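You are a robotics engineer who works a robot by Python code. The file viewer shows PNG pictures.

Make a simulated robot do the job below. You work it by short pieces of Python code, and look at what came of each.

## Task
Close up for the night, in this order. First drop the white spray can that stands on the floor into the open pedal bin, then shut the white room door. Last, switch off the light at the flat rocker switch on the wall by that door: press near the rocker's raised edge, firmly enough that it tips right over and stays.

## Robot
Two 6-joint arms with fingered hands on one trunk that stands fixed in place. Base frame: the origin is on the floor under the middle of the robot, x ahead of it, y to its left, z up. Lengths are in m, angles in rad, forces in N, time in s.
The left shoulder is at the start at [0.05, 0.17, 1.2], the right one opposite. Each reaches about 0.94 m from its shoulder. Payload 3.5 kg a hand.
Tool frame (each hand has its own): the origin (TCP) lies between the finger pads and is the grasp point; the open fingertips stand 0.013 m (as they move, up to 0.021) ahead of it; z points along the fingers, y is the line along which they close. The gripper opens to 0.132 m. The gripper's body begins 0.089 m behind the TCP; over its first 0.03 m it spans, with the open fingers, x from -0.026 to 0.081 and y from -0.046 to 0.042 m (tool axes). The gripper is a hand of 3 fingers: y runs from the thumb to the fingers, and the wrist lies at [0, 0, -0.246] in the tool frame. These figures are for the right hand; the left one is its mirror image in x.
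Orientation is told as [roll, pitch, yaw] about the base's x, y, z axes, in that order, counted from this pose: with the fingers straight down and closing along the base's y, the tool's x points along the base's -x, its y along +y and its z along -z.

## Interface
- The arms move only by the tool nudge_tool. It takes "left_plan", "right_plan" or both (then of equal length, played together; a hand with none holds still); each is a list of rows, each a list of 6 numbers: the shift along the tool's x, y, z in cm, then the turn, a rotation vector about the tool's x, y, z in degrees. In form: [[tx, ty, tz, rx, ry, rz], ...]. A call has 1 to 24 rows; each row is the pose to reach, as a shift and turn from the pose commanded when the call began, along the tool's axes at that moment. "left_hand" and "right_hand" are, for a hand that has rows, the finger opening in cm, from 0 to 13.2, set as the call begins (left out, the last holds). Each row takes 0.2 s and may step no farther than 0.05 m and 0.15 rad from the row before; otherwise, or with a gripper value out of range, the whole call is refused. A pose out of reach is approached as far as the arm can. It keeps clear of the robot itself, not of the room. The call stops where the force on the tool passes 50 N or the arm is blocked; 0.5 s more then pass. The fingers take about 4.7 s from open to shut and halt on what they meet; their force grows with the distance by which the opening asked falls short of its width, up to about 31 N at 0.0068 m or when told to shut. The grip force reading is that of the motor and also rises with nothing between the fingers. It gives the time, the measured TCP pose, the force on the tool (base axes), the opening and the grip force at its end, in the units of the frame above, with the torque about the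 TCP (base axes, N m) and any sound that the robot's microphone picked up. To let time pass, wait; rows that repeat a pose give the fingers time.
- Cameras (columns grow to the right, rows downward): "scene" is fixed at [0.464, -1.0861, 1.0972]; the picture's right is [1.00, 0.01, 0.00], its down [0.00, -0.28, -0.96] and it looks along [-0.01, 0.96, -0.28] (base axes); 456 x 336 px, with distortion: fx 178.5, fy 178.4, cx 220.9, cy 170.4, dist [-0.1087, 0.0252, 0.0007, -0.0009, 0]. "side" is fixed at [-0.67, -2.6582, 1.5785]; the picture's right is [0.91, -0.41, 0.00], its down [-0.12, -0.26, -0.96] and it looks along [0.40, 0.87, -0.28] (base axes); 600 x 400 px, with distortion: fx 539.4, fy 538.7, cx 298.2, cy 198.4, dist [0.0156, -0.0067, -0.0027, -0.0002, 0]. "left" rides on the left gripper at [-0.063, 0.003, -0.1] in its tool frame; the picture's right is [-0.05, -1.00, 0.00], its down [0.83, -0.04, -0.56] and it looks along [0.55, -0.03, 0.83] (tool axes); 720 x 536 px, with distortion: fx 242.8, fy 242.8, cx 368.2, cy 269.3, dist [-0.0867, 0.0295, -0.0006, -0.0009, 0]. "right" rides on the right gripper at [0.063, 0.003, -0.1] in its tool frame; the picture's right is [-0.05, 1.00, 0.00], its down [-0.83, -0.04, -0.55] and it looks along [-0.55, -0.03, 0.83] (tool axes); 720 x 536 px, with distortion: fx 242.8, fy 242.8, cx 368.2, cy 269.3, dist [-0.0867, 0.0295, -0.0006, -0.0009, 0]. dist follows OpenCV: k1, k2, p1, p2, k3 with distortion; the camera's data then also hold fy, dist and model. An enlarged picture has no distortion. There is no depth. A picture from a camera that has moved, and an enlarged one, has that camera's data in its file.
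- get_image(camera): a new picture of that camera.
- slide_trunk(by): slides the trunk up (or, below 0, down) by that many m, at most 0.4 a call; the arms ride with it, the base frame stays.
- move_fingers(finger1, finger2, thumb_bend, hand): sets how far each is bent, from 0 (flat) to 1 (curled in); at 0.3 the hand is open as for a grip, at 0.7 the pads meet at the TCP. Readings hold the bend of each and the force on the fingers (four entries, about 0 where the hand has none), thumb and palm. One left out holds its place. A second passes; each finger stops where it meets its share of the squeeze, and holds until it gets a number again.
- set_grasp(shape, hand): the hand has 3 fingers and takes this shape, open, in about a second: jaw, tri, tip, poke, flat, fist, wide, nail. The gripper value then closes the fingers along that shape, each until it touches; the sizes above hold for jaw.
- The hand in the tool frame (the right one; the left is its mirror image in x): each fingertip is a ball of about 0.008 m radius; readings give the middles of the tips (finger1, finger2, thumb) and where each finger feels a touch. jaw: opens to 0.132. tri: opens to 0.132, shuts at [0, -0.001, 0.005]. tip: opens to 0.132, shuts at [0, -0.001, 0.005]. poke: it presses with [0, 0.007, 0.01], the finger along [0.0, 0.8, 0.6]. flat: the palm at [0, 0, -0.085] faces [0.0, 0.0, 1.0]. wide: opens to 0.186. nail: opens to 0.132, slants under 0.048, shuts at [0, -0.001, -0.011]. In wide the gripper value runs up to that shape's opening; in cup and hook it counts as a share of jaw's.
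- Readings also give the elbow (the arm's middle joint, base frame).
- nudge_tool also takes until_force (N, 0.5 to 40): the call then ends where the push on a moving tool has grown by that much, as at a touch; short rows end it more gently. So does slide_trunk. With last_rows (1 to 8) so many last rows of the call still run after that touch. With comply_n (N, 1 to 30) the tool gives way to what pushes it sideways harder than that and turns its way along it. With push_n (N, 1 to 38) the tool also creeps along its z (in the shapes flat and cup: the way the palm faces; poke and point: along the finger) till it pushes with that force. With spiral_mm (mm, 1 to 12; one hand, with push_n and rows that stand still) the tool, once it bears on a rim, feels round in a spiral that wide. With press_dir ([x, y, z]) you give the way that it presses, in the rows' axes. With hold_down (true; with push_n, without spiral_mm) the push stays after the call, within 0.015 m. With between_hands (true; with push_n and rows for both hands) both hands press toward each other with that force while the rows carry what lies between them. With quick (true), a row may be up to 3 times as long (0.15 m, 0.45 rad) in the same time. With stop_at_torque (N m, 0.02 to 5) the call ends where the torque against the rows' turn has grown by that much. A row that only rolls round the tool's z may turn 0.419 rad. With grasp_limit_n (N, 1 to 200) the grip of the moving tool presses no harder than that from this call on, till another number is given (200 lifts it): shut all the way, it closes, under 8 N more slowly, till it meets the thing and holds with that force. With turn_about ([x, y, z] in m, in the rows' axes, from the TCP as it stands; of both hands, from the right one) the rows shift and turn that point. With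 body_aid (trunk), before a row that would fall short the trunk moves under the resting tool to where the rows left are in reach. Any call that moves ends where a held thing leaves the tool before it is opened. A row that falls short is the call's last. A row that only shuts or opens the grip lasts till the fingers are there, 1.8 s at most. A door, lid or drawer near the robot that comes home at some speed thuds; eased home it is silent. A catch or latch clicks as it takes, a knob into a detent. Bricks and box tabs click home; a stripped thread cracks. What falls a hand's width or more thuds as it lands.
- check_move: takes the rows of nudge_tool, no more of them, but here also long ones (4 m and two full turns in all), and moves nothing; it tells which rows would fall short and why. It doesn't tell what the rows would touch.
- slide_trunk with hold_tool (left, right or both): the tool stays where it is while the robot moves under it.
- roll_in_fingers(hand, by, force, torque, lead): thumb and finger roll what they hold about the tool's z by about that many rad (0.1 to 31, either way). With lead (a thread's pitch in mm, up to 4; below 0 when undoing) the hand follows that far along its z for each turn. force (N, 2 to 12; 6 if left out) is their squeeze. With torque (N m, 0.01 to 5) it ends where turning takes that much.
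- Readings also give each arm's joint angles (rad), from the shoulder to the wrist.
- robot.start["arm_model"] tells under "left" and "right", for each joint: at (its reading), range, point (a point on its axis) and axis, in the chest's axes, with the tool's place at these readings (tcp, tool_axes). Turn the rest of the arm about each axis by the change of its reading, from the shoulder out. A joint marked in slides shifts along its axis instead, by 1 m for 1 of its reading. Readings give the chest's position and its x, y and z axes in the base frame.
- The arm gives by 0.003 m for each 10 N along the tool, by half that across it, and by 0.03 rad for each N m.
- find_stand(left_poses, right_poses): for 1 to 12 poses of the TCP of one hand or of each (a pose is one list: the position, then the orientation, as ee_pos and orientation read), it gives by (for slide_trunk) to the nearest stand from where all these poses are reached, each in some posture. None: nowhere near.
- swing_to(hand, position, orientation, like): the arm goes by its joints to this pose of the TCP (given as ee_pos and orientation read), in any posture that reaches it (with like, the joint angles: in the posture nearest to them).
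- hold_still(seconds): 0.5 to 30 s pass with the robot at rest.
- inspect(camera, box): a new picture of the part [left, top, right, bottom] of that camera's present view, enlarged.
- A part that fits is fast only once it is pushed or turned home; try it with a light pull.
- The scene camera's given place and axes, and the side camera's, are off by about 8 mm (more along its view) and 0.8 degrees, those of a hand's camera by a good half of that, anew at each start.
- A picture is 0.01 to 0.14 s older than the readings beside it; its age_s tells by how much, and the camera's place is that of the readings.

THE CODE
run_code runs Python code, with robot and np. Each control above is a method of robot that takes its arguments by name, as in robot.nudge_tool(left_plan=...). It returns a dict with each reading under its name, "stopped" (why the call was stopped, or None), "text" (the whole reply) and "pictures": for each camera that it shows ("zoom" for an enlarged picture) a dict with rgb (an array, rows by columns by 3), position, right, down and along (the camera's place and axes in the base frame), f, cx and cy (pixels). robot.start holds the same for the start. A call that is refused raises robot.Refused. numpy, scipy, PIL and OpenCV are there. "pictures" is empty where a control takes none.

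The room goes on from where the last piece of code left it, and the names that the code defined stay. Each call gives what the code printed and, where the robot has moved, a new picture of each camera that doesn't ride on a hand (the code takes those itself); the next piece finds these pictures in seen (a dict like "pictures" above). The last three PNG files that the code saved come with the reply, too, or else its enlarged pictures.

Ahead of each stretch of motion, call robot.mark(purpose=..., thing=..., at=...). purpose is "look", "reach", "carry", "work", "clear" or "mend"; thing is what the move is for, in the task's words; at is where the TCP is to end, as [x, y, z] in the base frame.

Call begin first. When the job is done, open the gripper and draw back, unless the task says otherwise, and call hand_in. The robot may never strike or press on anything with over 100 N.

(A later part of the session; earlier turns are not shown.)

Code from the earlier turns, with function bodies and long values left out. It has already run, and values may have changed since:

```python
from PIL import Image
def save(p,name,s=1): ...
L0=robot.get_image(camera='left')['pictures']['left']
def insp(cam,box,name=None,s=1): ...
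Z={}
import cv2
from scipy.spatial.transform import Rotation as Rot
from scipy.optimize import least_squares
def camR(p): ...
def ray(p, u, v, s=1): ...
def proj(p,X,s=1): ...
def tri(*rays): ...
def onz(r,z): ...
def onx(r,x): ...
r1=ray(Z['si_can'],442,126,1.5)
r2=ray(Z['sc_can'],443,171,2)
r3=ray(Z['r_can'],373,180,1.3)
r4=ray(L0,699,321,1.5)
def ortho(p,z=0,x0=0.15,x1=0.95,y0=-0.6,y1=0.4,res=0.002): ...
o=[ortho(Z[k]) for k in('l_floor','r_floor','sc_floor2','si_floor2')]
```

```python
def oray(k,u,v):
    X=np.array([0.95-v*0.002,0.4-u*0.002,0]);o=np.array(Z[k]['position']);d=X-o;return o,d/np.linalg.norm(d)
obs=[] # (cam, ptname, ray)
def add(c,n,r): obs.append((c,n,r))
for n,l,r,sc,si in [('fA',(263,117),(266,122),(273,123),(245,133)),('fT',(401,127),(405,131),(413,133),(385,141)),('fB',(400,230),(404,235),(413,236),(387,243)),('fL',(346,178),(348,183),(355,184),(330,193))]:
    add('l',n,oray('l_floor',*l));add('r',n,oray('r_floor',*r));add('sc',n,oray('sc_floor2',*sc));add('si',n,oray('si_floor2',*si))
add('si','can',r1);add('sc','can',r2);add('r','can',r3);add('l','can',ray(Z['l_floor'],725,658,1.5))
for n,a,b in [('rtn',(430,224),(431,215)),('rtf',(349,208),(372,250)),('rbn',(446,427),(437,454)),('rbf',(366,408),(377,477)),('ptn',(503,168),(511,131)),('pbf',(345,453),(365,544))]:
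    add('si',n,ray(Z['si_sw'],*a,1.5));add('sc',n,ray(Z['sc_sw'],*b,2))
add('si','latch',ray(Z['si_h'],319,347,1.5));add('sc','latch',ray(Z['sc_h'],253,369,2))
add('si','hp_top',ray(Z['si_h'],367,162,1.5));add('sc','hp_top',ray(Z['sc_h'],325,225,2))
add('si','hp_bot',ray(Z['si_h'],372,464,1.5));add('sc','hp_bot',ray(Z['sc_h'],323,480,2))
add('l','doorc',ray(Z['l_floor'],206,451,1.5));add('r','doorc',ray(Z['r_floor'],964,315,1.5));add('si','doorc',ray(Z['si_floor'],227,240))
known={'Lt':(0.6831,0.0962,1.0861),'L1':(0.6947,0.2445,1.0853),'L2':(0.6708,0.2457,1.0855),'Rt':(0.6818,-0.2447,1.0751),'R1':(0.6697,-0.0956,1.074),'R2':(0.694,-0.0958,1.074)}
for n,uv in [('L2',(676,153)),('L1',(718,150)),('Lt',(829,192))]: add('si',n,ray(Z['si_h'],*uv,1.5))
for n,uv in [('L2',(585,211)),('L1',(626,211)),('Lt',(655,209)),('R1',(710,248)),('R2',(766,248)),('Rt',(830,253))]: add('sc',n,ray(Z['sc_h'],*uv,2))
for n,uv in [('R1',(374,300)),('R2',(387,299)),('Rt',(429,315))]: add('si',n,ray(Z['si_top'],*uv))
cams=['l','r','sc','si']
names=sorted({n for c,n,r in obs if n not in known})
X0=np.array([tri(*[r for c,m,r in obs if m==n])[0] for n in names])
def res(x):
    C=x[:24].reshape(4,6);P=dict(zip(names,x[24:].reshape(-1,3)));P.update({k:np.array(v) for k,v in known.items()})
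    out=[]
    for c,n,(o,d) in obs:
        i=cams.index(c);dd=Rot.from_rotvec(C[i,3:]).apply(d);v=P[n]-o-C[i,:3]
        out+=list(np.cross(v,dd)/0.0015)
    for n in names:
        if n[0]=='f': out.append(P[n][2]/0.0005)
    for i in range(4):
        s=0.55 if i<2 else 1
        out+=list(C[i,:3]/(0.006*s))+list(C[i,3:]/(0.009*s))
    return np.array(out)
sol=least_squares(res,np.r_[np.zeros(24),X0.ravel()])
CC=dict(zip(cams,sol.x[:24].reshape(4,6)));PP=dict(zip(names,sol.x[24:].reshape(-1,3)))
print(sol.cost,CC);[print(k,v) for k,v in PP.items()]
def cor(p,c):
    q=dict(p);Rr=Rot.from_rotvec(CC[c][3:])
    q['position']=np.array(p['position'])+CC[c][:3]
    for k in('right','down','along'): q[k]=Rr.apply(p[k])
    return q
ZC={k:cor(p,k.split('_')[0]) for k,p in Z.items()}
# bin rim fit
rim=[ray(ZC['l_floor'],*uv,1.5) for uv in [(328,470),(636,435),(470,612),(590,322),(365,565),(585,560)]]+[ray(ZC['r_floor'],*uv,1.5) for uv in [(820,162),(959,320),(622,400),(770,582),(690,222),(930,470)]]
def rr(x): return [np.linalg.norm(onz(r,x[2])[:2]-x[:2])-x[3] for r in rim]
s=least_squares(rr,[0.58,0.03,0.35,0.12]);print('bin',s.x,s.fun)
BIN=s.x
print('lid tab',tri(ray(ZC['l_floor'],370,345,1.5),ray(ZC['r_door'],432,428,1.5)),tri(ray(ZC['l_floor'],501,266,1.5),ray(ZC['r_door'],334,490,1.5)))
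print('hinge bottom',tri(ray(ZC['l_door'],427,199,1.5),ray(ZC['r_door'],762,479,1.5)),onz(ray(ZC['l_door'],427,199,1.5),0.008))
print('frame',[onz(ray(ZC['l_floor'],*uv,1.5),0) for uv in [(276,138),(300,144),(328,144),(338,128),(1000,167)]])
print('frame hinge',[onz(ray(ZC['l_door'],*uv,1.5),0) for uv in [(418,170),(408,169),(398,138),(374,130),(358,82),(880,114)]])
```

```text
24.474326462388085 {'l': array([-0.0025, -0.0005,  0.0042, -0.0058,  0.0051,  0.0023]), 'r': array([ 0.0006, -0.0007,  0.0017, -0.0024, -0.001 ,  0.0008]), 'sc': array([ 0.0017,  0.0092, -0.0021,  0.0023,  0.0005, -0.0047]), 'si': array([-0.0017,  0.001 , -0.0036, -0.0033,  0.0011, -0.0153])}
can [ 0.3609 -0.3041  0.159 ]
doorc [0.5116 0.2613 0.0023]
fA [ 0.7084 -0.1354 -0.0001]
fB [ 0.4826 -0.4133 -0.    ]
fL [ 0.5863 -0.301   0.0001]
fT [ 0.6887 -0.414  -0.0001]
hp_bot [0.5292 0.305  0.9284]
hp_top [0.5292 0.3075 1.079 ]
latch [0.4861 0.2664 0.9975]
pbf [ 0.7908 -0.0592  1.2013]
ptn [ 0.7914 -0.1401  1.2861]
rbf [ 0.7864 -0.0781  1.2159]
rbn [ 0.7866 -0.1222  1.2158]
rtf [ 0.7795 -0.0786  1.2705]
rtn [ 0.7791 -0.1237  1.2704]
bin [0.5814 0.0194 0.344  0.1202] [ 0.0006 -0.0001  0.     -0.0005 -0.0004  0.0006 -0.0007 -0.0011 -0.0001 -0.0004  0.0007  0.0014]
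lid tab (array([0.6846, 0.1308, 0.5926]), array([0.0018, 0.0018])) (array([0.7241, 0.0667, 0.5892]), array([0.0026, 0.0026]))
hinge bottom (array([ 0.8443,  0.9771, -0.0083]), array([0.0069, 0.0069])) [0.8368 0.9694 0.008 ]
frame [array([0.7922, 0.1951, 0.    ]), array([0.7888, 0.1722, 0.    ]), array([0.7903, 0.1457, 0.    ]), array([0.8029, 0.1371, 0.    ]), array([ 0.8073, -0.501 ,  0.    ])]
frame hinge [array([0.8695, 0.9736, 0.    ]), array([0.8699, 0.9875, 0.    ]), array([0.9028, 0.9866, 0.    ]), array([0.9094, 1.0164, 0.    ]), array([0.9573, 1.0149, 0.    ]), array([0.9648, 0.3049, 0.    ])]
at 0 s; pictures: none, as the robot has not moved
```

```python
R00=np.diag([-1.,1,-1])
def Rm(rpy): return Rot.from_euler('xyz',rpy).as_matrix()@R00
def rpy(R): return Rot.from_matrix(R@R00).as_euler('xyz')
S=dict(robot.start)
def pose(h,s=None):
    s=s or S; return np.array(s[h+'_ee_pos']),Rm(s[h+'_orientation'])
def rows(h,poses,base=None):
    p0,Q0=base or pose(h)
    return [list(map(float,np.r_[Q0.T@(np.array(p)-p0)*100,np.degrees(Rot.from_matrix(Q0.T@Q).as_rotvec())])) for p,Q in poses]
def arm(h,p,Q,zc):
    sh=np.array([0.0506,0.17 if h=='left' else -0.17,zc]);w=np.array(p)-Q[:,2]*0.246;v=w-sh;d=np.linalg.norm(v)
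    return dict(az=np.degrees(np.arctan2(v[1],v[0])),el=np.degrees(np.arcsin(v[2]/d)),d=d,bend=np.degrees(np.arccos(v@Q[:,2]/d)),w=w,sh=sh)
for z in (0.70,0.65,0.62,0.58,0.54):
    r=robot.check_move(right_plan=rows('right',[((0.36,-0.305,z),Rm([0,0,0]))]))
    print(z,{k:np.round(v,3) for k,v in arm('right',(0.36,-0.305,z),Rm([0,0,0]),1.2).items()},r['text'])
for t in (0.2,0.35):
    Q=Rm([0,t,-0.4]);print(t,arm('right',(0.36,-0.305,0.49),Q,1.2),robot.check_move(right_plan=rows('right',[((0.36,-0.305,0.49),Q)]))['text'])
print(robot.find_stand(right_poses=[[0.36,-0.305,0.09,0,0,0],[0.36,-0.305,0.2,0,0,0],[0.58,0.02,0.5,0,0,0],[0.58,0.02,0.22,0,0,0]])['text'])
print('base',[onz(ray(ZC['l_floor'],*uv,1.5),z) for uv,z in [((622,715),0.07),((600,688),0.07),((540,712),0.22),((600,745),0.22),((640,800),0.22)]])
print('estop',tri(ray(ZC['sc_floor'],107,121),ray(ZC['si_floor'],139,201),ray(cor(L0,'l'),585,378,1.5)))
print('wheel',tri(ray(ZC['sc_can'],130,205,2),ray(ZC['si_can'],55,350,1.5)),tri(ray(ZC['sc_can'],238,216,2),ray(ZC['si_can'],157,340,1.5)))
```

```text
0.7 {'az': np.float64(-23.573), 'el': np.float64(-36.959), 'd': np.float64(0.422), 'bend': np.float64(53.041), 'w': array([ 0.36 , -0.305,  0.946]), 'sh': array([ 0.051, -0.17 ,  1.2  ])} right hand would fall short: row 1 (row 1: the arm would meet the robot's body; short by 0.024 m and 0.0 rad; no clear posture reaches the last pose from here; it does with the tool turned by [-0.192, 0.192, 0.0] rad about the base axes; with body_aid the robot looks for a place from which the rows are in reach)
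right fingertips at the last pose, as now bent (base frame): [[0.347, -0.232, 0.697], [0.371, -0.232, 0.697], [0.359, -0.381, 0.698]]
0.65 {'az': np.float64(-23.573), 'el': np.float64(-42.005), 'd': np.float64(0.454), 'bend': np.float64(47.995), 'w': array([ 0.36 , -0.305,  0.896]), 'sh': array([ 0.051, -0.17 ,  1.2  ])} right hand would fall short: row 1 (row 1: the arm would meet the robot's body; short by 0.053 m and 0.0 rad; no clear posture reaches the last pose from here; it does with the tool turned by [0.0, 0.524, 0.0] rad about the base axes; with body_aid the robot looks for a place from which the rows are in reach)
right fingertips at the last pose, as now bent (base frame): [[0.347, -0.232, 0.647], [0.371, -0.232, 0.647], [0.359, -0.381, 0.648]]
0.62 {'az': np.float64(-23.573), 'el': np.float64(-44.695), 'd': np.float64(0.475), 'bend': np.float64(45.305), 'w': array([ 0.36 , -0.305,  0.866]), 'sh': array([ 0.051, -0.17 ,  1.2  ])} right hand would fall short: row 1 (row 1: the arm would meet the robot's body; short by 0.077 m and 0.0 rad; no clear posture reaches the last pose from here; with body_aid the robot looks for a place from which the rows are in reach)
right fingertips at the last pose, as now bent (base frame): [[0.347, -0.232, 0.617], [0.371, -0.232, 0.617], [0.359, -0.381, 0.618]]
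0.58 {'az': np.float64(-23.573), 'el': np.float64(-47.931), 'd': np.float64(0.504), 'bend': np.float64(42.069), 'w': array([ 0.36 , -0.305,  0.826]), 'sh': array([ 0.051, -0.17 ,  1.2  ])} right hand would fall short: row 1 (row 1: the arm would meet the robot's body; short by 0.107 m and 0.0 rad; no clear posture reaches the last pose from here; with body_aid the robot looks for a place from which the rows are in reach)
right fingertips at the last pose, as now bent (base frame): [[0.347, -0.232, 0.577], [0.371, -0.232, 0.577], [0.359, -0.381, 0.578]]
0.54 {'az': np.float64(-23.573), 'el': np.float64(-50.807), 'd': np.float64(0.534), 'bend': np.float64(39.193), 'w': array([ 0.36 , -0.305,  0.786]), 'sh': array([ 0.051, -0.17 ,  1.2  ])} right hand would fall short: row 1 (row 1: the arm would meet the robot's body; short by 0.139 m and 0.0 rad; no clear posture reaches the last pose from here; with body_aid the robot looks for a place from which the rows are in reach)
right fingertips at the last pose, as now bent (base frame): [[0.347, -0.232, 0.537], [0.371, -0.232, 0.537], [0.359, -0.381, 0.538]]
0.2 {'az': np.float64(-23.49021196023362), 'el': np.float64(-50.50688772162111), 'd': np.float64(0.6076234134118607), 'bend': np.float64(50.95180382156364), 'w': array([ 0.405 , -0.324 ,  0.7311]), 'sh': array([ 0.0506, -0.17  ,  1.2   ])} right hand would fall short: row 1 (row 1: the arm would meet the robot's body; short by 0.159 m and 0.087 rad; the last pose is in reach with the trunk moved by -0.2 m; with body_aid the robot looks for a place from which the rows are in reach)
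right fingertips at the last pose, as now bent (base frame): [[0.376, -0.233, 0.489], [0.398, -0.242, 0.484], [0.329, -0.375, 0.488]]
0.35 {'az': np.float64(-23.442120177505515), 'el': np.float64(-48.620303489570944), 'd': np.float64(0.6382585057762828), 'bend': np.float64(61.43260137539465), 'w': array([ 0.4377, -0.3378,  0.7211]), 'sh': array([ 0.0506, -0.17  ,  1.2   ])} right hand would fall short: row 1 (row 1: the arm would meet the robot's body; short by 0.148 m and 0.105 rad; the last pose is in reach with the trunk moved by -0.2 m; with body_aid the robot looks for a place from which the rows are in reach)
right fingertips at the last pose, as now bent (base frame): [[0.376, -0.233, 0.491], [0.397, -0.242, 0.483], [0.329, -0.375, 0.488]]
by: None
base [array([ 0.2553, -0.2414,  0.07  ]), array([ 0.2881, -0.2076,  0.07  ]), array([ 0.3192, -0.1004,  0.22  ]), array([ 0.2851, -0.1708,  0.22  ]), array([ 0.2216, -0.229 ,  0.22  ])]
estop (array([0.2071, 0.0433, 0.2643]), array([0.0006, 0.003 , 0.0036]))
wheel (array([ 0.2148, -0.2359,  0.0577]), array([0.0003, 0.0003])) (array([ 0.2606, -0.2335,  0.0492]), array([0., 0.]))
at 0 s; pictures: scene, side
```

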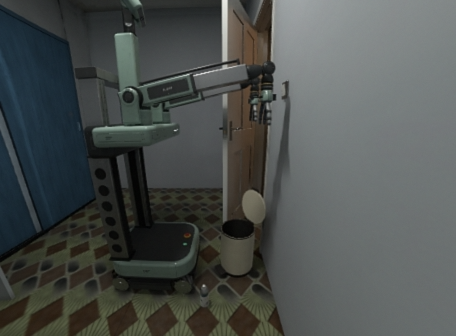

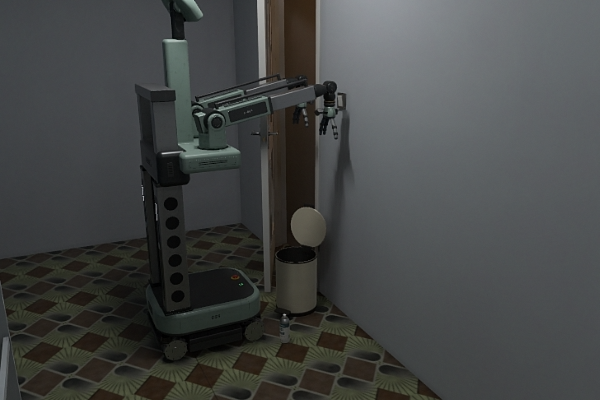

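```python
HINGE=np.array([0.800,0.986]);DW=0.78;DT=0.04
def door_dist(P,ang=np.radians(24.7)):
    P=np.atleast_2d(P);u=np.array([-np.sin(ang),-np.cos(ang)]);n=np.array([np.cos(ang),-np.sin(ang)])
    a=(P[:,:2]-HINGE)@u;b=(P[:,:2]-HINGE)@n
    def box(a0,a1,b0,b1,z0,z1): return np.sqrt(np.maximum(0,np.maximum(a0-a,a-a1))**2+np.maximum(0,np.maximum(b0-b,b-b1))**2+np.maximum(0,np.maximum(z0-P[:,2],P[:,2]-z1))**2)
    return np.minimum(box(0,DW,0,DT,0,2.1),box(DW-0.2,DW-0.04,-0.062,DT+0.062,1.01,1.045))
def spheres(h,p,Q,zc,gap):
    m=1 if h=='right' else -1
    loc=[((0,gap/2+0.008,0),0.022),((0,-gap/2-0.008,0),0.014),((0,gap/4+0.022,-0.05),0.028),((0,-gap/4-0.022,-0.05),0.018),((0,0,-0.11),0.05),((m*0.063,0,-0.11),0.028),((-m*0.04,0,-0.125),0.025),((0,0,-0.18),0.04),((0,0,-0.246),0.05)]
    C=[np.array(p)+Q@np.array(l) for l,r in loc];r=[r for l,r in loc]
    a=arm(h,p,Q,zc)
    for t in (0.5,0.65,0.8): C.append(a['sh']+(a['w']-a['sh'])*t);r.append(0.06)
    return np.array(C),np.array(r)
def bez(P,t):
    P=[np.array(x,float) for x in P]
    while len(P)>1: P=[a*(1-t)+b*t for a,b in zip(P,P[1:])]
    return P[0]
def ease(n,a=0.25,b=None):
    b=a if b is None else b
    t=(np.arange(n)+0.5)/n;v=np.ones(n)
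    if a>0: v=np.minimum(v,t/a)
    if b>0: v=np.minimum(v,(1-t)/b)
    return np.cumsum(v)/v.sum()
def slerp(Qa,Qb,t): return Qa@Rot.from_rotvec(Rot.from_matrix(Qa.T@Qb).as_rotvec()*t).as_matrix()
def steps(h,poses,base=None):
    ps=[base or pose(h)]+list(poses)
    return max(np.linalg.norm(np.array(a[0])-b[0]) for a,b in zip(ps,ps[1:])),max(Rot.from_matrix(a[1].T@b[1]).magnitude() for a,b in zip(ps,ps[1:]))
pL,QL=pose('left');pR,QR=pose('right')
QL1=Rm(np.radians([0,-80,-24]));pL1=np.array([0.375,0.36,1.445])
N=24;T=ease(N,0.2)
def lpath(x): return [(bez([pL,x[:3],x[3:6],pL1],t),slerp(QL,QL1,bez([0,x[6],x[7],1],t))) for t in T]
def ev(x):
    out=[]
    for i,(p,Q) in enumerate(lpath(x)):
        a=arm('left',p,Q,1.2);C,r=spheres('left',p,Q,1.2,max(0,0.132-0.028*0.2*i))
        out.append([a['d'],a['el'],a['bend'],(door_dist(C)-r).min(),a['az']])
    return np.array(out)
def cost(x):
    e=ev(x);P=np.array([pL]+[p for p,Q in lpath(x)])
    return np.r_[np.linalg.norm(np.diff(P,axis=0),axis=1)*3,np.maximum(0,0.428-e[:,0])*40,np.maximum(0,e[:,1]-45)*0.3,np.maximum(0,e[:,2]-108)*0.3,np.maximum(0,0.06-e[:,3])*30,(x[6]-1/3)*0.3,(x[7]-2/3)*0.3]
s=least_squares(cost,[0.45,0.08,1.25,0.31,0.17,1.41,0.33,0.67]);print(s.x)
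LP=lpath(s.x);print(np.c_[np.array([p for p,Q in LP]),ev(s.x)]);print(steps('left',LP))
CAN=np.array([0.361,-0.304]);QG=Rm(np.radians([0,20,-23.4]));pG=np.r_[CAN,0.088]
pPre=pG-QG[:,2]*0.14+[0,0,0.65];print(pPre,arm('right',pPre,QG,1.2),arm('right',pG,QG,0.55))
RP=[(pR+(pPre-pR)*t,slerp(QR,QG,t**1.3)) for t in T]
print([round(arm('right',p,Q,1.2)['bend']) for p,Q in RP],steps('right',RP))
print(robot.check_move(left_plan=rows('left',LP),right_plan=rows('right',RP))['text'])
print(robot.check_move(right_plan=rows('right',[RP[12],RP[-1],(pG+[0,0,0.65],QG)]))['text'])
print(robot.find_stand(right_poses=[list(np.r_[pG,rpy(QG)])])['text'])
```

```text
[ 0.5798 -1.609   1.1984  0.3375  1.5395  1.3292 -0.3626  0.7614]
[[  0.6814   0.1426   1.0922   0.6483  12.3048 102.7603   0.0589  -2.4969]
 [  0.6762   0.0621   1.0975   0.658   12.5826 104.304    0.1087  -9.7851]
 [  0.667   -0.0554   1.1064   0.6879  12.76   106.1437   0.184  -19.8775]
 [  0.6534  -0.187    1.119    0.7392  12.8227 107.5414   0.2481 -30.0547]
 [  0.6345  -0.3042   1.1355   0.7946  13.1105 108.1816   0.3049 -38.2162]
 [  0.6131  -0.3715   1.1533   0.8232  13.9452 108.1851   0.3403 -43.0638]
 [  0.5907  -0.3869   1.1715   0.8157  15.4376 107.8773   0.3531 -45.341 ]
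 [  0.5676  -0.3582   1.1898   0.7748  17.7181 107.453    0.3464 -45.652 ]
 [  0.5443  -0.2934   1.2083   0.7071  21.0104 107.0571   0.3248 -44.0355]
 [  0.5211  -0.2001   1.227    0.6223  25.6573 106.8517   0.2952 -39.9676]
 [  0.4983  -0.0862   1.2458   0.5334  32.0098 107.0187   0.2558 -32.056 ]
 [  0.4763   0.0403   1.2648   0.4582  39.7019 107.6175   0.1546 -17.4825]
 [  0.4554   0.1718   1.2837   0.4181  45.6564 108.2572   0.043    6.6927]
 [  0.4361   0.3003   1.3027   0.4261  45.0931 108.3399   0.0312  34.815 ]
 [  0.4186   0.418    1.3218   0.4726  39.6163 108.0782   0.0881  55.205 ]
 [  0.4033   0.517    1.3407   0.5342  33.9659 108.0075   0.1452  66.903 ]
 [  0.3905   0.5897   1.3597   0.5892  29.943  108.1901   0.1881  73.3848]
 [  0.3807   0.628    1.3785   0.6217  27.7425 108.3799   0.2118  76.89  ]
 [  0.3741   0.6241   1.3972   0.6202  27.4151 108.2189   0.2152  78.4329]
 [  0.3713   0.5753   1.4145   0.581   29.2431 107.2807   0.1967  78.2857]
 [  0.3715   0.5028   1.4279   0.5233  32.8983 105.473    0.1659  76.7168]
 [  0.373    0.4307   1.4374   0.469   37.5355 103.0712   0.1342  74.1593]
 [  0.3744   0.3788   1.4431   0.4327  41.5774 100.879    0.1111  71.5201]
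 [  0.375    0.36     1.445    0.4203  43.1991  99.9739   0.1026  70.3404]]
(np.float64(0.13443575257165), 0.12851758283742448)
[ 0.4049 -0.323   0.8696] {'az': np.float64(-23.363974721372845), 'el': np.float64(-11.92464413449478), 'd': np.float64(0.4804773251326087), 'bend': np.float64(98.0753520375484), 'w': array([ 0.4822, -0.3564,  1.1007]), 'sh': array([ 0.0506, -0.17  ,  1.2   ])} {'az': np.float64(-23.359889250127274), 'el': np.float64(-28.6659195125974), 'd': np.float64(0.4812066104571065), 'bend': np.float64(81.33407622533375), 'w': array([ 0.4382, -0.3374,  0.3192]), 'sh': array([ 0.0506, -0.17  ,  0.55  ])}
[101, 101, 101, 101, 101, 100, 100, 100, 100, 100, 100, 100, 100, 100, 100, 99, 99, 99, 99, 99, 98, 98, 98, 98] (np.float64(0.019773487492094125), 0.03441792675990481)
left hand would fall short: row 4, 5, 6, 7, 8, 9, 10, 11, 12, 13, 14 (row 4: joint 3 at its end (1 is at the shoulder); short by 0.1 m and 0.017 rad; the last pose is in reach with the trunk moved by -0.05 m; with body_aid the robot looks for a place from which the rows are in reach)
left fingertips at the last pose, as now bent (base frame): [[0.411, 0.423, 1.459], [0.407, 0.425, 1.435], [0.347, 0.288, 1.447]]
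right fingertips at the last pose, as now bent (base frame): [[0.422, -0.251, 0.871], [0.443, -0.26, 0.862], [0.373, -0.392, 0.868]]
every row is in reach
right fingertips at the last pose, as now bent (base frame): [[0.378, -0.232, 0.739], [0.399, -0.241, 0.731], [0.329, -0.373, 0.736]]
by: -0.6
at 0 s; pictures: scene, side
```

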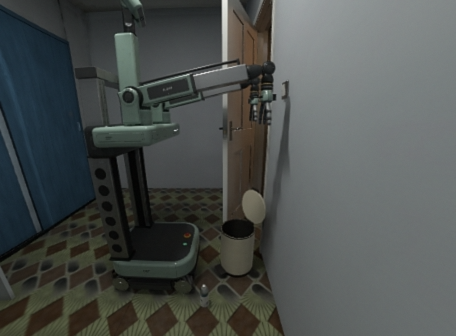

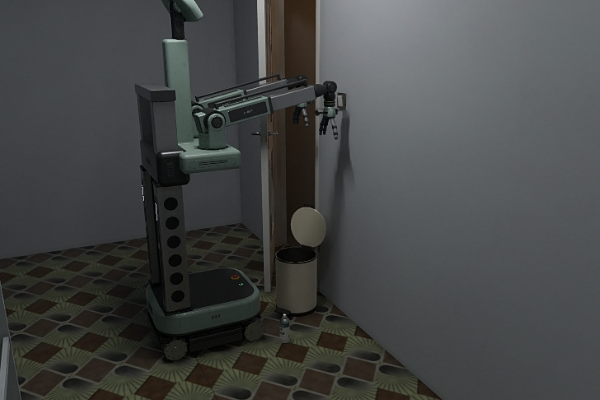

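```python
from scipy.optimize import minimize
pL1=np.array([0.375,0.33,1.445]);QL1=Rm(np.radians([0,-80,-34]))
print(arm('left',pL1,QL1,1.2))
rv1=Rot.from_matrix(QL1@QL.T).as_rotvec()
def lp(x,ts):
    return [(bez([pL,x[0:3],x[3:6],x[6:9],pL1],t),Rot.from_rotvec(bez([np.zeros(3),x[9:12],x[12:15],x[15:18],rv1],t)).as_matrix()@QL) for t in ts]
TT=ease(60,0.2)
def ev(x,ts=TT):
    out=[]
    for i,(p,Q) in enumerate(lp(x,ts)):
        a=arm('left',p,Q,1.2);C,r=spheres('left',p,Q,1.2,max(0,0.132-0.026*4.8*i/len(ts)))
        out.append([a['d'],a['el'],a['bend'],(door_dist(C)-r).min(),a['az']])
    return np.array(out)
def cost(x):
    P=np.array([pL,x[0:3],x[3:6],x[6:9],pL1]);Rv=np.array([np.zeros(3),x[9:12],x[12:15],x[15:18],rv1])
    return (np.diff(P,axis=0)**2).sum()*10+(np.diff(Rv,axis=0)**2).sum()*0.7
need=0.04+np.minimum(1,TT/0.3)*0.02
def con(x):
    e=ev(x);return np.r_[(e[:,0]-0.427)*10,(45-e[:,1])*0.1,(109-e[:,2])*0.1,(e[:,3]-need)*10]
x0=np.r_[0.55,0.1,1.2,0.33,0.05,1.38,0.35,0.2,1.44,rv1*0.25,rv1*0.5,rv1*0.75]
s=minimize(cost,x0,constraints={'type':'ineq','fun':con},method='SLSQP',options={'maxiter':80});print(s.message,s.x,con(s.x).min())
XL=s.x;LP=lp(XL,T);print(np.c_[np.array([p for p,Q in LP]),np.array([Q[:,2] for p,Q in LP]),ev(XL,T)]);print(steps('left',LP))
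print(robot.check_move(left_plan=rows('left',LP),right_plan=rows('right',RP))['text'])
```

```text
{'az': np.float64(67.30715113719411), 'el': np.float64(41.93571818107048), 'd': np.float64(0.4305237003431732), 'bend': np.float64(105.05149169545554), 'w': array([0.1742, 0.4655, 1.4877]), 'sh': array([0.0506, 0.17  , 1.2   ])}
Optimization terminated successfully [ 0.5152  0.0201  1.2562  0.4675  0.0702  1.409   0.3508  0.1373  1.4942 -0.0263 -0.5931 -0.4413 -0.7546 -0.9121 -0.9709 -1.0662 -1.2759 -0.939 ] 9.171143011688088e-11
[[  0.6795   0.1679   1.094    0.0128  -0.0018  -0.9999   0.6412  12.6092 101.8753   0.0406  -0.1563]
 [  0.6689   0.1586   1.1047   0.0505  -0.0062  -0.9987   0.6243  13.9428 101.0398   0.0417  -0.9376]
 [  0.652    0.1444   1.1226   0.1109  -0.0205  -0.9936   0.5982  16.209   99.8008   0.0471  -2.0497]
 [  0.6298   0.1273   1.1472   0.1891  -0.0536  -0.9805   0.5658  19.4522  98.3764   0.0591  -3.1699]
 [  0.6036   0.1097   1.1783   0.277   -0.115   -0.954    0.5305  23.6727  97.0602   0.0752  -3.7823]
 [  0.578    0.0958   1.2106   0.3532  -0.1979  -0.9144   0.5002  28.0977  96.2829   0.0678  -3.3204]
 [  0.5545   0.0865   1.2418   0.4105  -0.2919  -0.8639   0.4766  32.2548  96.1323   0.0668  -1.6646]
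 [  0.5327   0.0814   1.2717   0.4495  -0.3901  -0.8036   0.459   35.9475  96.5592   0.0627   1.1396]
 [  0.5123   0.0802   1.3002   0.472   -0.4863  -0.7353   0.4464  39.0174  97.4735   0.0599   4.9392]
 [  0.4931   0.0826   1.3269   0.4813  -0.5754  -0.6613   0.438   41.3823  98.7504   0.0627   9.4859]
 [  0.475    0.0883   1.3517   0.481   -0.6538  -0.5841   0.4327  43.0532 100.2495   0.0707  14.4889]
 [  0.458    0.097    1.3744   0.4756  -0.7191  -0.5066   0.4296  44.1199 101.8369   0.0722  19.6903]
 [  0.4419   0.1087   1.3949   0.4695  -0.7701  -0.4318   0.428   44.7139 103.4026   0.0686  24.9219]
 [  0.4269   0.1232   1.4128   0.467   -0.8067  -0.3622   0.4272  44.9682 104.8671   0.0683  30.1186]
 [  0.4131   0.1405   1.428    0.4717  -0.8291  -0.3002   0.427   44.9895 106.1796   0.065   35.2921]
 [  0.4008   0.1606   1.4403   0.4871  -0.8375  -0.2477   0.4272  44.8471 107.3058   0.06    40.484 ]
 [  0.3901   0.1835   1.4495   0.5155  -0.8317  -0.2062   0.4277  44.5757 108.2081   0.0598  45.7191]
 [  0.3816   0.2094   1.4553   0.5585  -0.8105  -0.1769   0.4287  44.1885 108.8164   0.0631  50.967 ]
 [  0.3755   0.2384   1.4575   0.6161  -0.7712  -0.1604   0.4299  43.6911 108.9894   0.0586  56.1168]
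 [  0.3724   0.2685   1.4562   0.6821  -0.7143  -0.1566   0.4311  43.1328 108.5287   0.0624  60.6756]
 [  0.3722   0.2941   1.4527   0.7394  -0.6538  -0.1608   0.4314  42.6427 107.5362   0.0715  63.8829]
 [  0.3733   0.3136   1.4489   0.7821  -0.6003  -0.1671   0.4312  42.2623 106.3553   0.0805  65.9031]
 [  0.3745   0.3258   1.446    0.8079  -0.5637  -0.1719   0.4307  42.0195 105.4109   0.0857  66.9761]
 [  0.375    0.33     1.445    0.8164  -0.5507  -0.1736   0.4305  41.9357 105.0515   0.0877  67.3072]]
(np.float64(0.044360832990696084), 0.14750305122538837)
every row is in reach
left fingertips at the last pose, as now bent (base frame): [[0.421, 0.386, 1.459], [0.418, 0.388, 1.435], [0.336, 0.264, 1.447]]
right fingertips at the last pose, as now bent (base frame): [[0.422, -0.251, 0.871], [0.443, -0.26, 0.862], [0.373, -0.392, 0.868]]
at 0 s; pictures: scene, side
```

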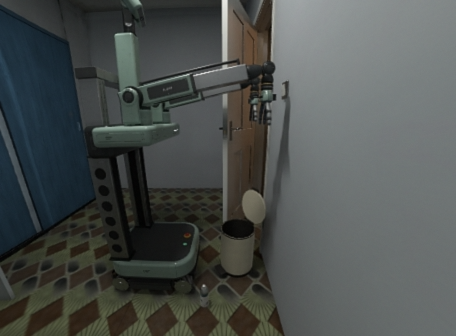

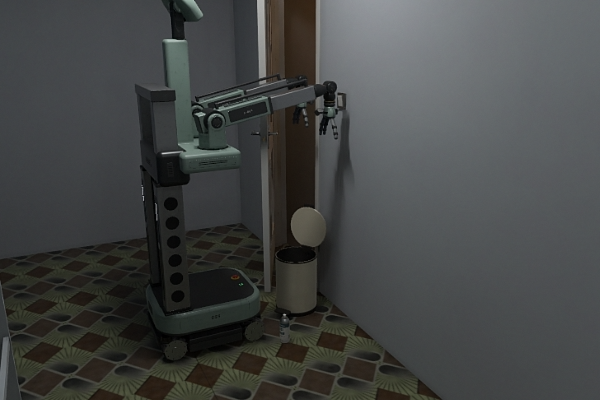

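```python
def upd(r,hs=('left','right'),extra=()):
    global S
    S=r
    print('t',r.get('clock'),'stopped:',r['stopped'],'chest',r.get('chest position'),{k:v for k,v in r.items() if 'sound' in k or 'hear' in k})
    for h in hs:
        print(' ',h,*[f"{k}={r.get(h+'_'+k)}" for k in('ee_pos','orientation','ft_force','moment','finger_gap','gripper_force','finger forces','joint angles')+tuple(extra)])
    return r
pPre=pG-QG[:,2]*0.14+[0,0,0.64]
RP=[(pR+(pPre-pR)*t,slerp(QR,QG,t**1.3)) for t in T]
robot.mark(purpose='reach',thing='white spray can',at=list(map(float,pG)))
r=upd(robot.nudge_tool(left_plan=rows('left',LP),right_plan=rows('right',RP),left_hand=0,right_hand=9.0))
print(r['text']);print(r['pictures'].keys())
L1=robot.get_image(camera='left')['pictures']['left'];R1=robot.get_image(camera='right')['pictures']['right']
save(L1,'l.png',1.5);save(R1,'r.png',1.5)
```

```text
t 6.2 stopped: None chest [-0.0012, 0.0006, 1.1992] {}
  left ee_pos=[0.3744, 0.3285, 1.4481] orientation=[0.014, -1.396, -0.611] ft_force=[-0.1, -0.7, 0.2] moment=[-0.03, 0.02, -0.04] finger_gap=0.0235 gripper_force=0.1 finger forces=[0.1, 0.0, 0.0, 0.0, 0.0, 0.0] joint angles=[1.173, 2.313, 0.0, 0.012, 1.573, -1.834, 0.723]
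  right ee_pos=[0.404, -0.323, 0.8607] orientation=[0.001, 0.349, -0.408] ft_force=[-0.8, -0.2, -0.1] moment=[0.02, 0.0, -0.03] finger_gap=0.0882 gripper_force=0.0 finger forces=[0.1, 0.0, 0.0, 0.0, 0.0, 0.0] joint angles=[0.408, 1.346, 0.0, 0.063, 0.0, -1.696, -1.573]
clock: 6.2
left_ee_pos: [0.3744, 0.3285, 1.4481]
left_orientation: [0.014, -1.396, -0.611]
left_ft_force: [-0.1, -0.7, 0.2]
left_moment: [-0.03, 0.02, -0.04]
left_finger_gap: 0.0235
left_gripper_force: 0.1
left_shape: jaw
left_bend: [0.71, 0.71, 0.53]
left_finger forces: [0.1, 0.0, 0.0, 0.0, 0.0, 0.0]
left_fingertips: [[-0.0119, 0.0036, 0.0055], [0.0126, 0.0039, 0.0042], [0.0004, -0.0367, 0.004]]
left_joint angles: [1.173, 2.313, 0.0, 0.012, 1.573, -1.834, 0.723]
left_elbow: [0.1463, 0.3965, 1.4234]
right_ee_pos: [0.404, -0.323, 0.8607]
right_orientation: [0.001, 0.349, -0.408]
right_ft_force: [-0.8, -0.2, -0.1]
right_moment: [0.02, 0.0, -0.03]
right_finger_gap: 0.0882
right_gripper_force: 0.0
right_shape: jaw
right_bend: [0.43, 0.43, 0.44]
right_finger forces: [0.1, 0.0, 0.0, 0.0, 0.0, 0.0]
right_fingertips: [[0.0119, 0.0519, 0.0053], [-0.012, 0.0522, 0.0062], [-0.0009, -0.053, 0.0039]]
right_joint angles: [0.408, 1.346, 0.0, 0.063, 0.0, -1.696, -1.573]
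right_elbow: [0.3905, -0.3195, 1.1188]
left joints allow a turn about the tool's z of: [3.665, -2.269]
right joints allow a turn about the tool's z of: [4.538, -1.396]
trunk travel left (down, up): [-0.685, 0.025]
chest position: [-0.0012, 0.0006, 1.1992]
chest axes: [[1.0, 0.0, 0.0003], [0.0, 1.0, -0.0001], [-0.0003, 0.0001, 1.0]]
dict_keys([])
at 6 s; pictures: scene, side, l.png, r.png
```

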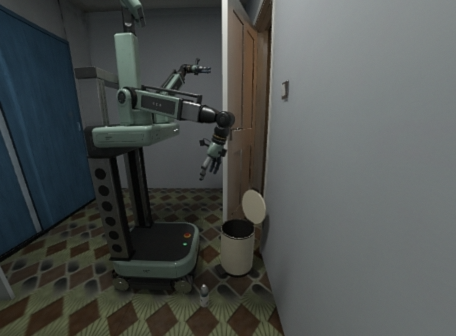

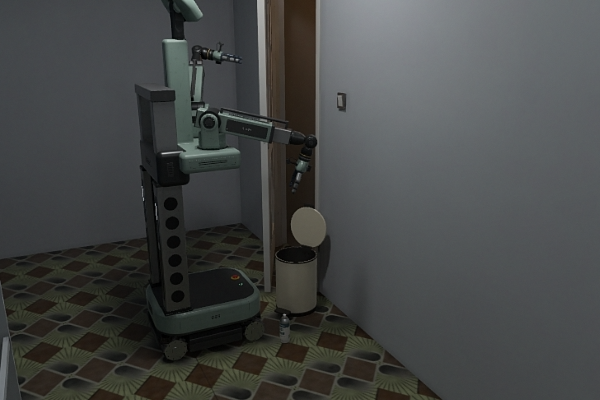

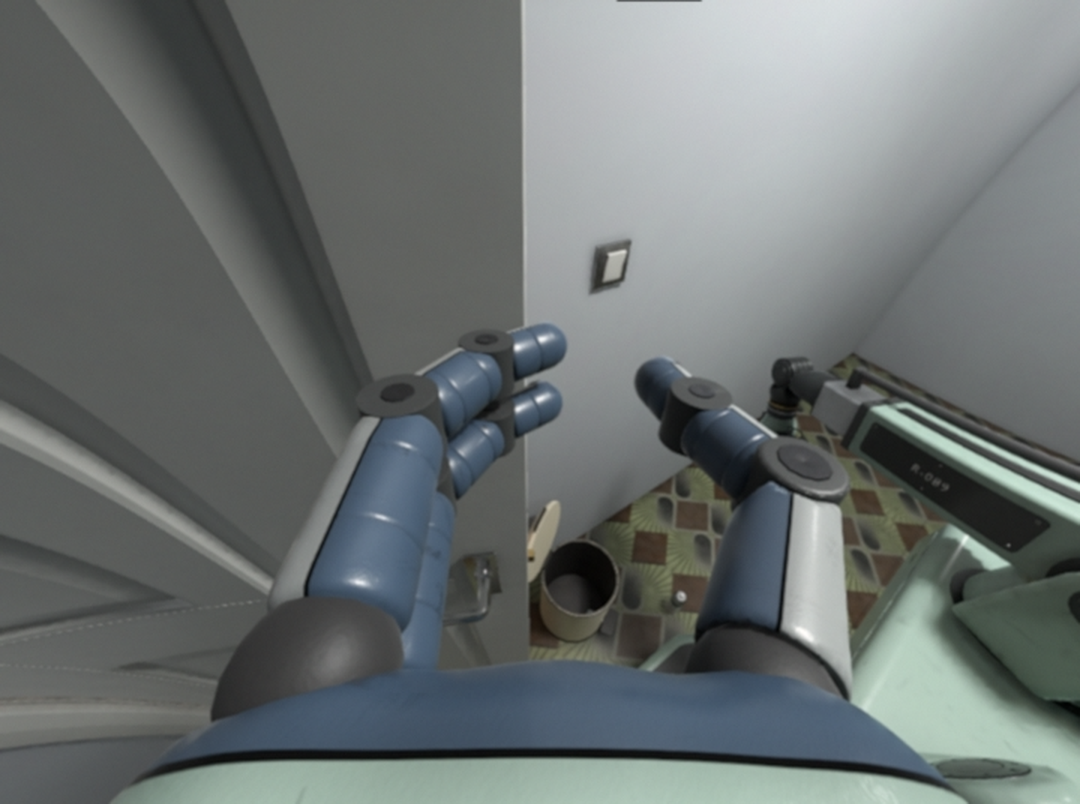

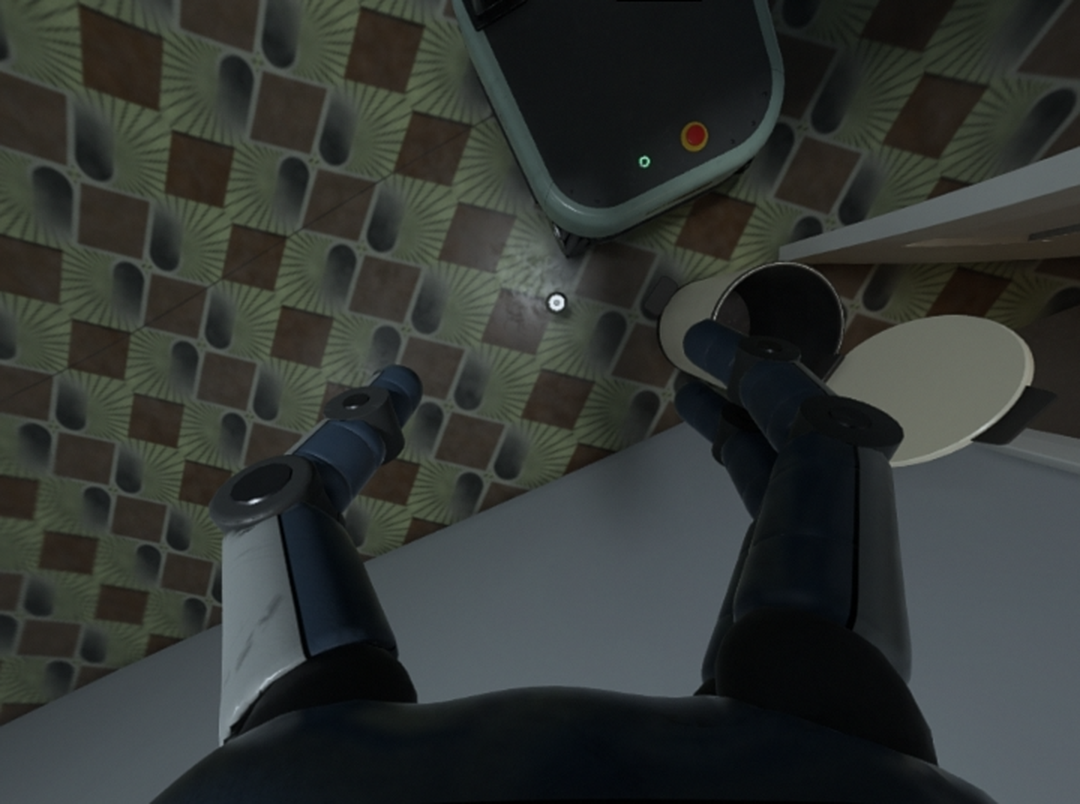

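```python
def corh(p,h,s=None):
    c=h[0];Q0=Rm(robot.start[h+'_orientation']);Q=pose(h,s)[1];M=Q@Q0.T
    q=dict(p);Rr=Rot.from_rotvec(M@CC[c][3:]);q['position']=np.array(p['position'])+M@CC[c][:3]
    for k in('right','down','along'): q[k]=Rr.apply(p[k])
    return q
ZC['l_sw']=corh(insp('left',[368,148,448,208],'a.png'),'left')
ZC['l_h']=corh(insp('left',[270,350,390,440],'b.png'),'left')
ZC['si_L']=cor(insp('side',[185,25,290,95],'c.png',1.5),'si')
L1c=corh(L1,'left');R1c=corh(R1,'right')
print('can',onz(ray(R1c,556,302,1.5),0.15))
print('door near edge',[onz(ray(L1c,*uv,1.5),z) for uv,z in [((529,600),1.0)]], 'handle',onz(ray(L1c,487,616,1.5),1.025))
```

```text
can [ 0.3541 -0.3072  0.15  ]
door near edge [array([0.4342, 0.2966, 1.    ])] handle [0.4395 0.3549 1.025 ]
at 7 s; pictures: a.png, b.png, c.png
```

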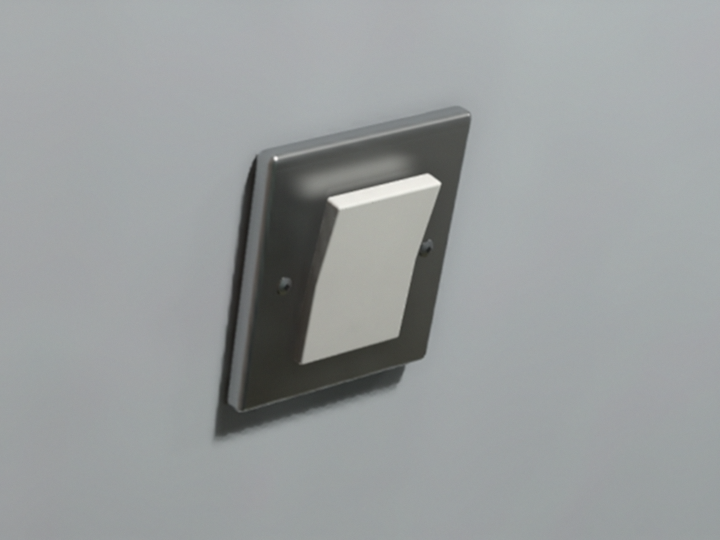

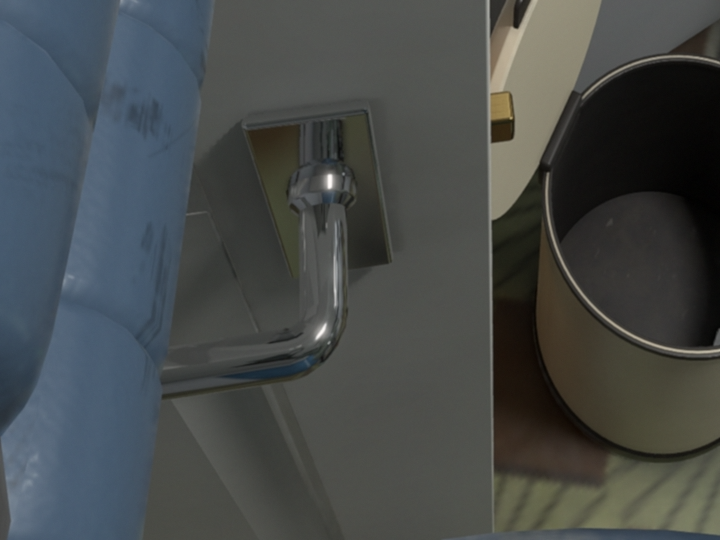

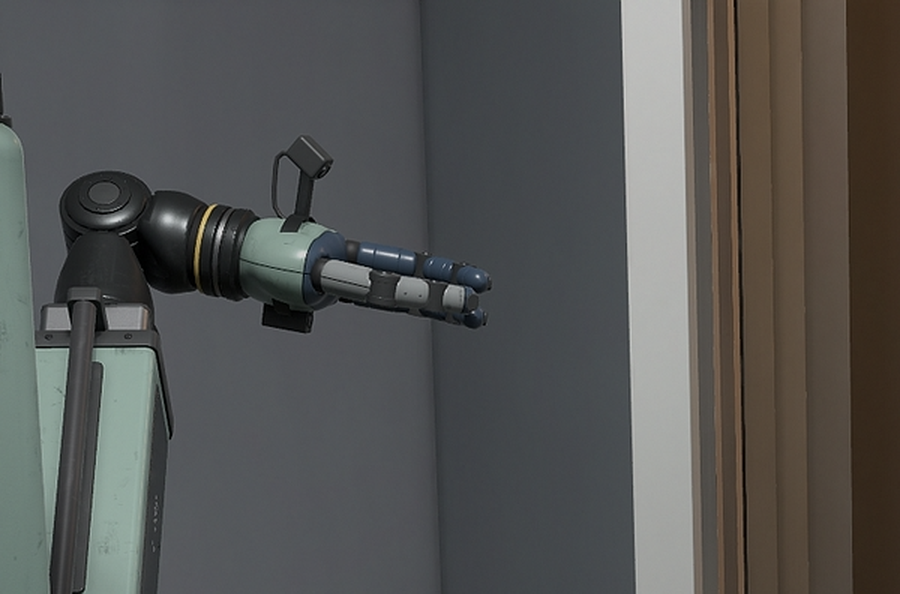

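```python
for n,uv,a,b in [('rtn',(441,183),(430,224),(431,215)),('rtf',(338,209),(349,208),(372,250)),('rbn',(399,336),(446,427),(437,454)),('rbf',(304,363),(366,408),(377,477)),('ptn',(471,114),(503,168),(511,131)),('pbf',(242,411),(345,453),(365,544))]:
    print(n,tri(ray(ZC['l_sw'],*uv),ray(ZC['si_sw'],*a,1.5),ray(ZC['sc_sw'],*b,2)))
r=upd(robot.slide_trunk(by=-0.4))
if not r['stopped']:
    R2=corh(robot.get_image(camera='right')['pictures']['right'],'right')
    L2=corh(robot.get_image(camera='left')['pictures']['left'],'left')
    r=upd(robot.slide_trunk(by=-0.24))
    R3=corh(robot.get_image(camera='right')['pictures']['right'],'right')
    save(L2,'l.png',1.5);save(R2,'a.png',1.5);save(R3,'r.png',1.5)
```

```text
rtn (array([ 0.779 , -0.1243,  1.2708]), array([0.0008, 0.0005, 0.0003]))
rtf (array([ 0.7788, -0.0803,  1.2706]), array([0.0004, 0.0004, 0.0004]))
rbn (array([ 0.7855, -0.1251,  1.2162]), array([0.0009, 0.0009, 0.0007]))
rbf (array([ 0.7848, -0.0819,  1.2163]), array([0.0009, 0.0007, 0.0009]))
ptn (array([ 0.79  , -0.1433,  1.2862]), array([0.0006, 0.0004, 0.0008]))
pbf (array([ 0.7898, -0.0618,  1.2017]), array([0.0008, 0.0007, 0.0006]))
t 12.7 stopped: None chest [0.0004, -0.0, 0.7979] {}
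  left ee_pos=[0.3741, 0.3285, 1.0491] orientation=[0.015, -1.394, -0.609] ft_force=[0.3, 0.0, 0.2] moment=[0.02, 0.0, 0.0] finger_gap=0.0 gripper_force=2.9 finger forces=[0.0, 0.0, 0.0, 0.0, 0.0, 0.0] joint angles=[1.173, 2.314, 0.0, 0.014, 1.573, -1.834, 0.723]
  right ee_pos=[0.4023, -0.3233, 0.4621] orientation=[0.001, 0.349, -0.408] ft_force=[0.2, 1.3, 0.3] moment=[-0.03, -0.03, -0.02] finger_gap=0.0882 gripper_force=0.1 finger forces=[0.0, 0.0, 0.1, 0.1, 0.0, 0.0] joint angles=[0.41, 1.349, 0.0, 0.061, -0.002, -1.698, -1.574]
t 16.0 stopped: None chest [-0.0002, 0.0009, 0.5598] {}
  left ee_pos=[0.3738, 0.3288, 0.8095] orientation=[0.015, -1.396, -0.612] ft_force=[-0.2, 0.0, -0.7] moment=[0.0, 0.0, 0.04] finger_gap=0.0 gripper_force=2.7 finger forces=[0.1, 0.0, 0.0, 0.0, 0.0, 0.0] joint angles=[1.173, 2.309, 0.0, 0.012, 1.573, -1.834, 0.717]
  right ee_pos=[0.4038, -0.3235, 0.2209] orientation=[0.001, 0.349, -0.408] ft_force=[-0.3, 0.3, 0.4] moment=[-0.04, -0.01, 0.01] finger_gap=0.0882 gripper_force=0.0 finger forces=[0.1, 0.1, 0.1, 0.0, 0.1, 0.0] joint angles=[0.408, 1.344, 0.0, 0.063, 0.0, -1.693, -1.573]
at 16 s; pictures: scene, side, l.png, a.png, r.png
```

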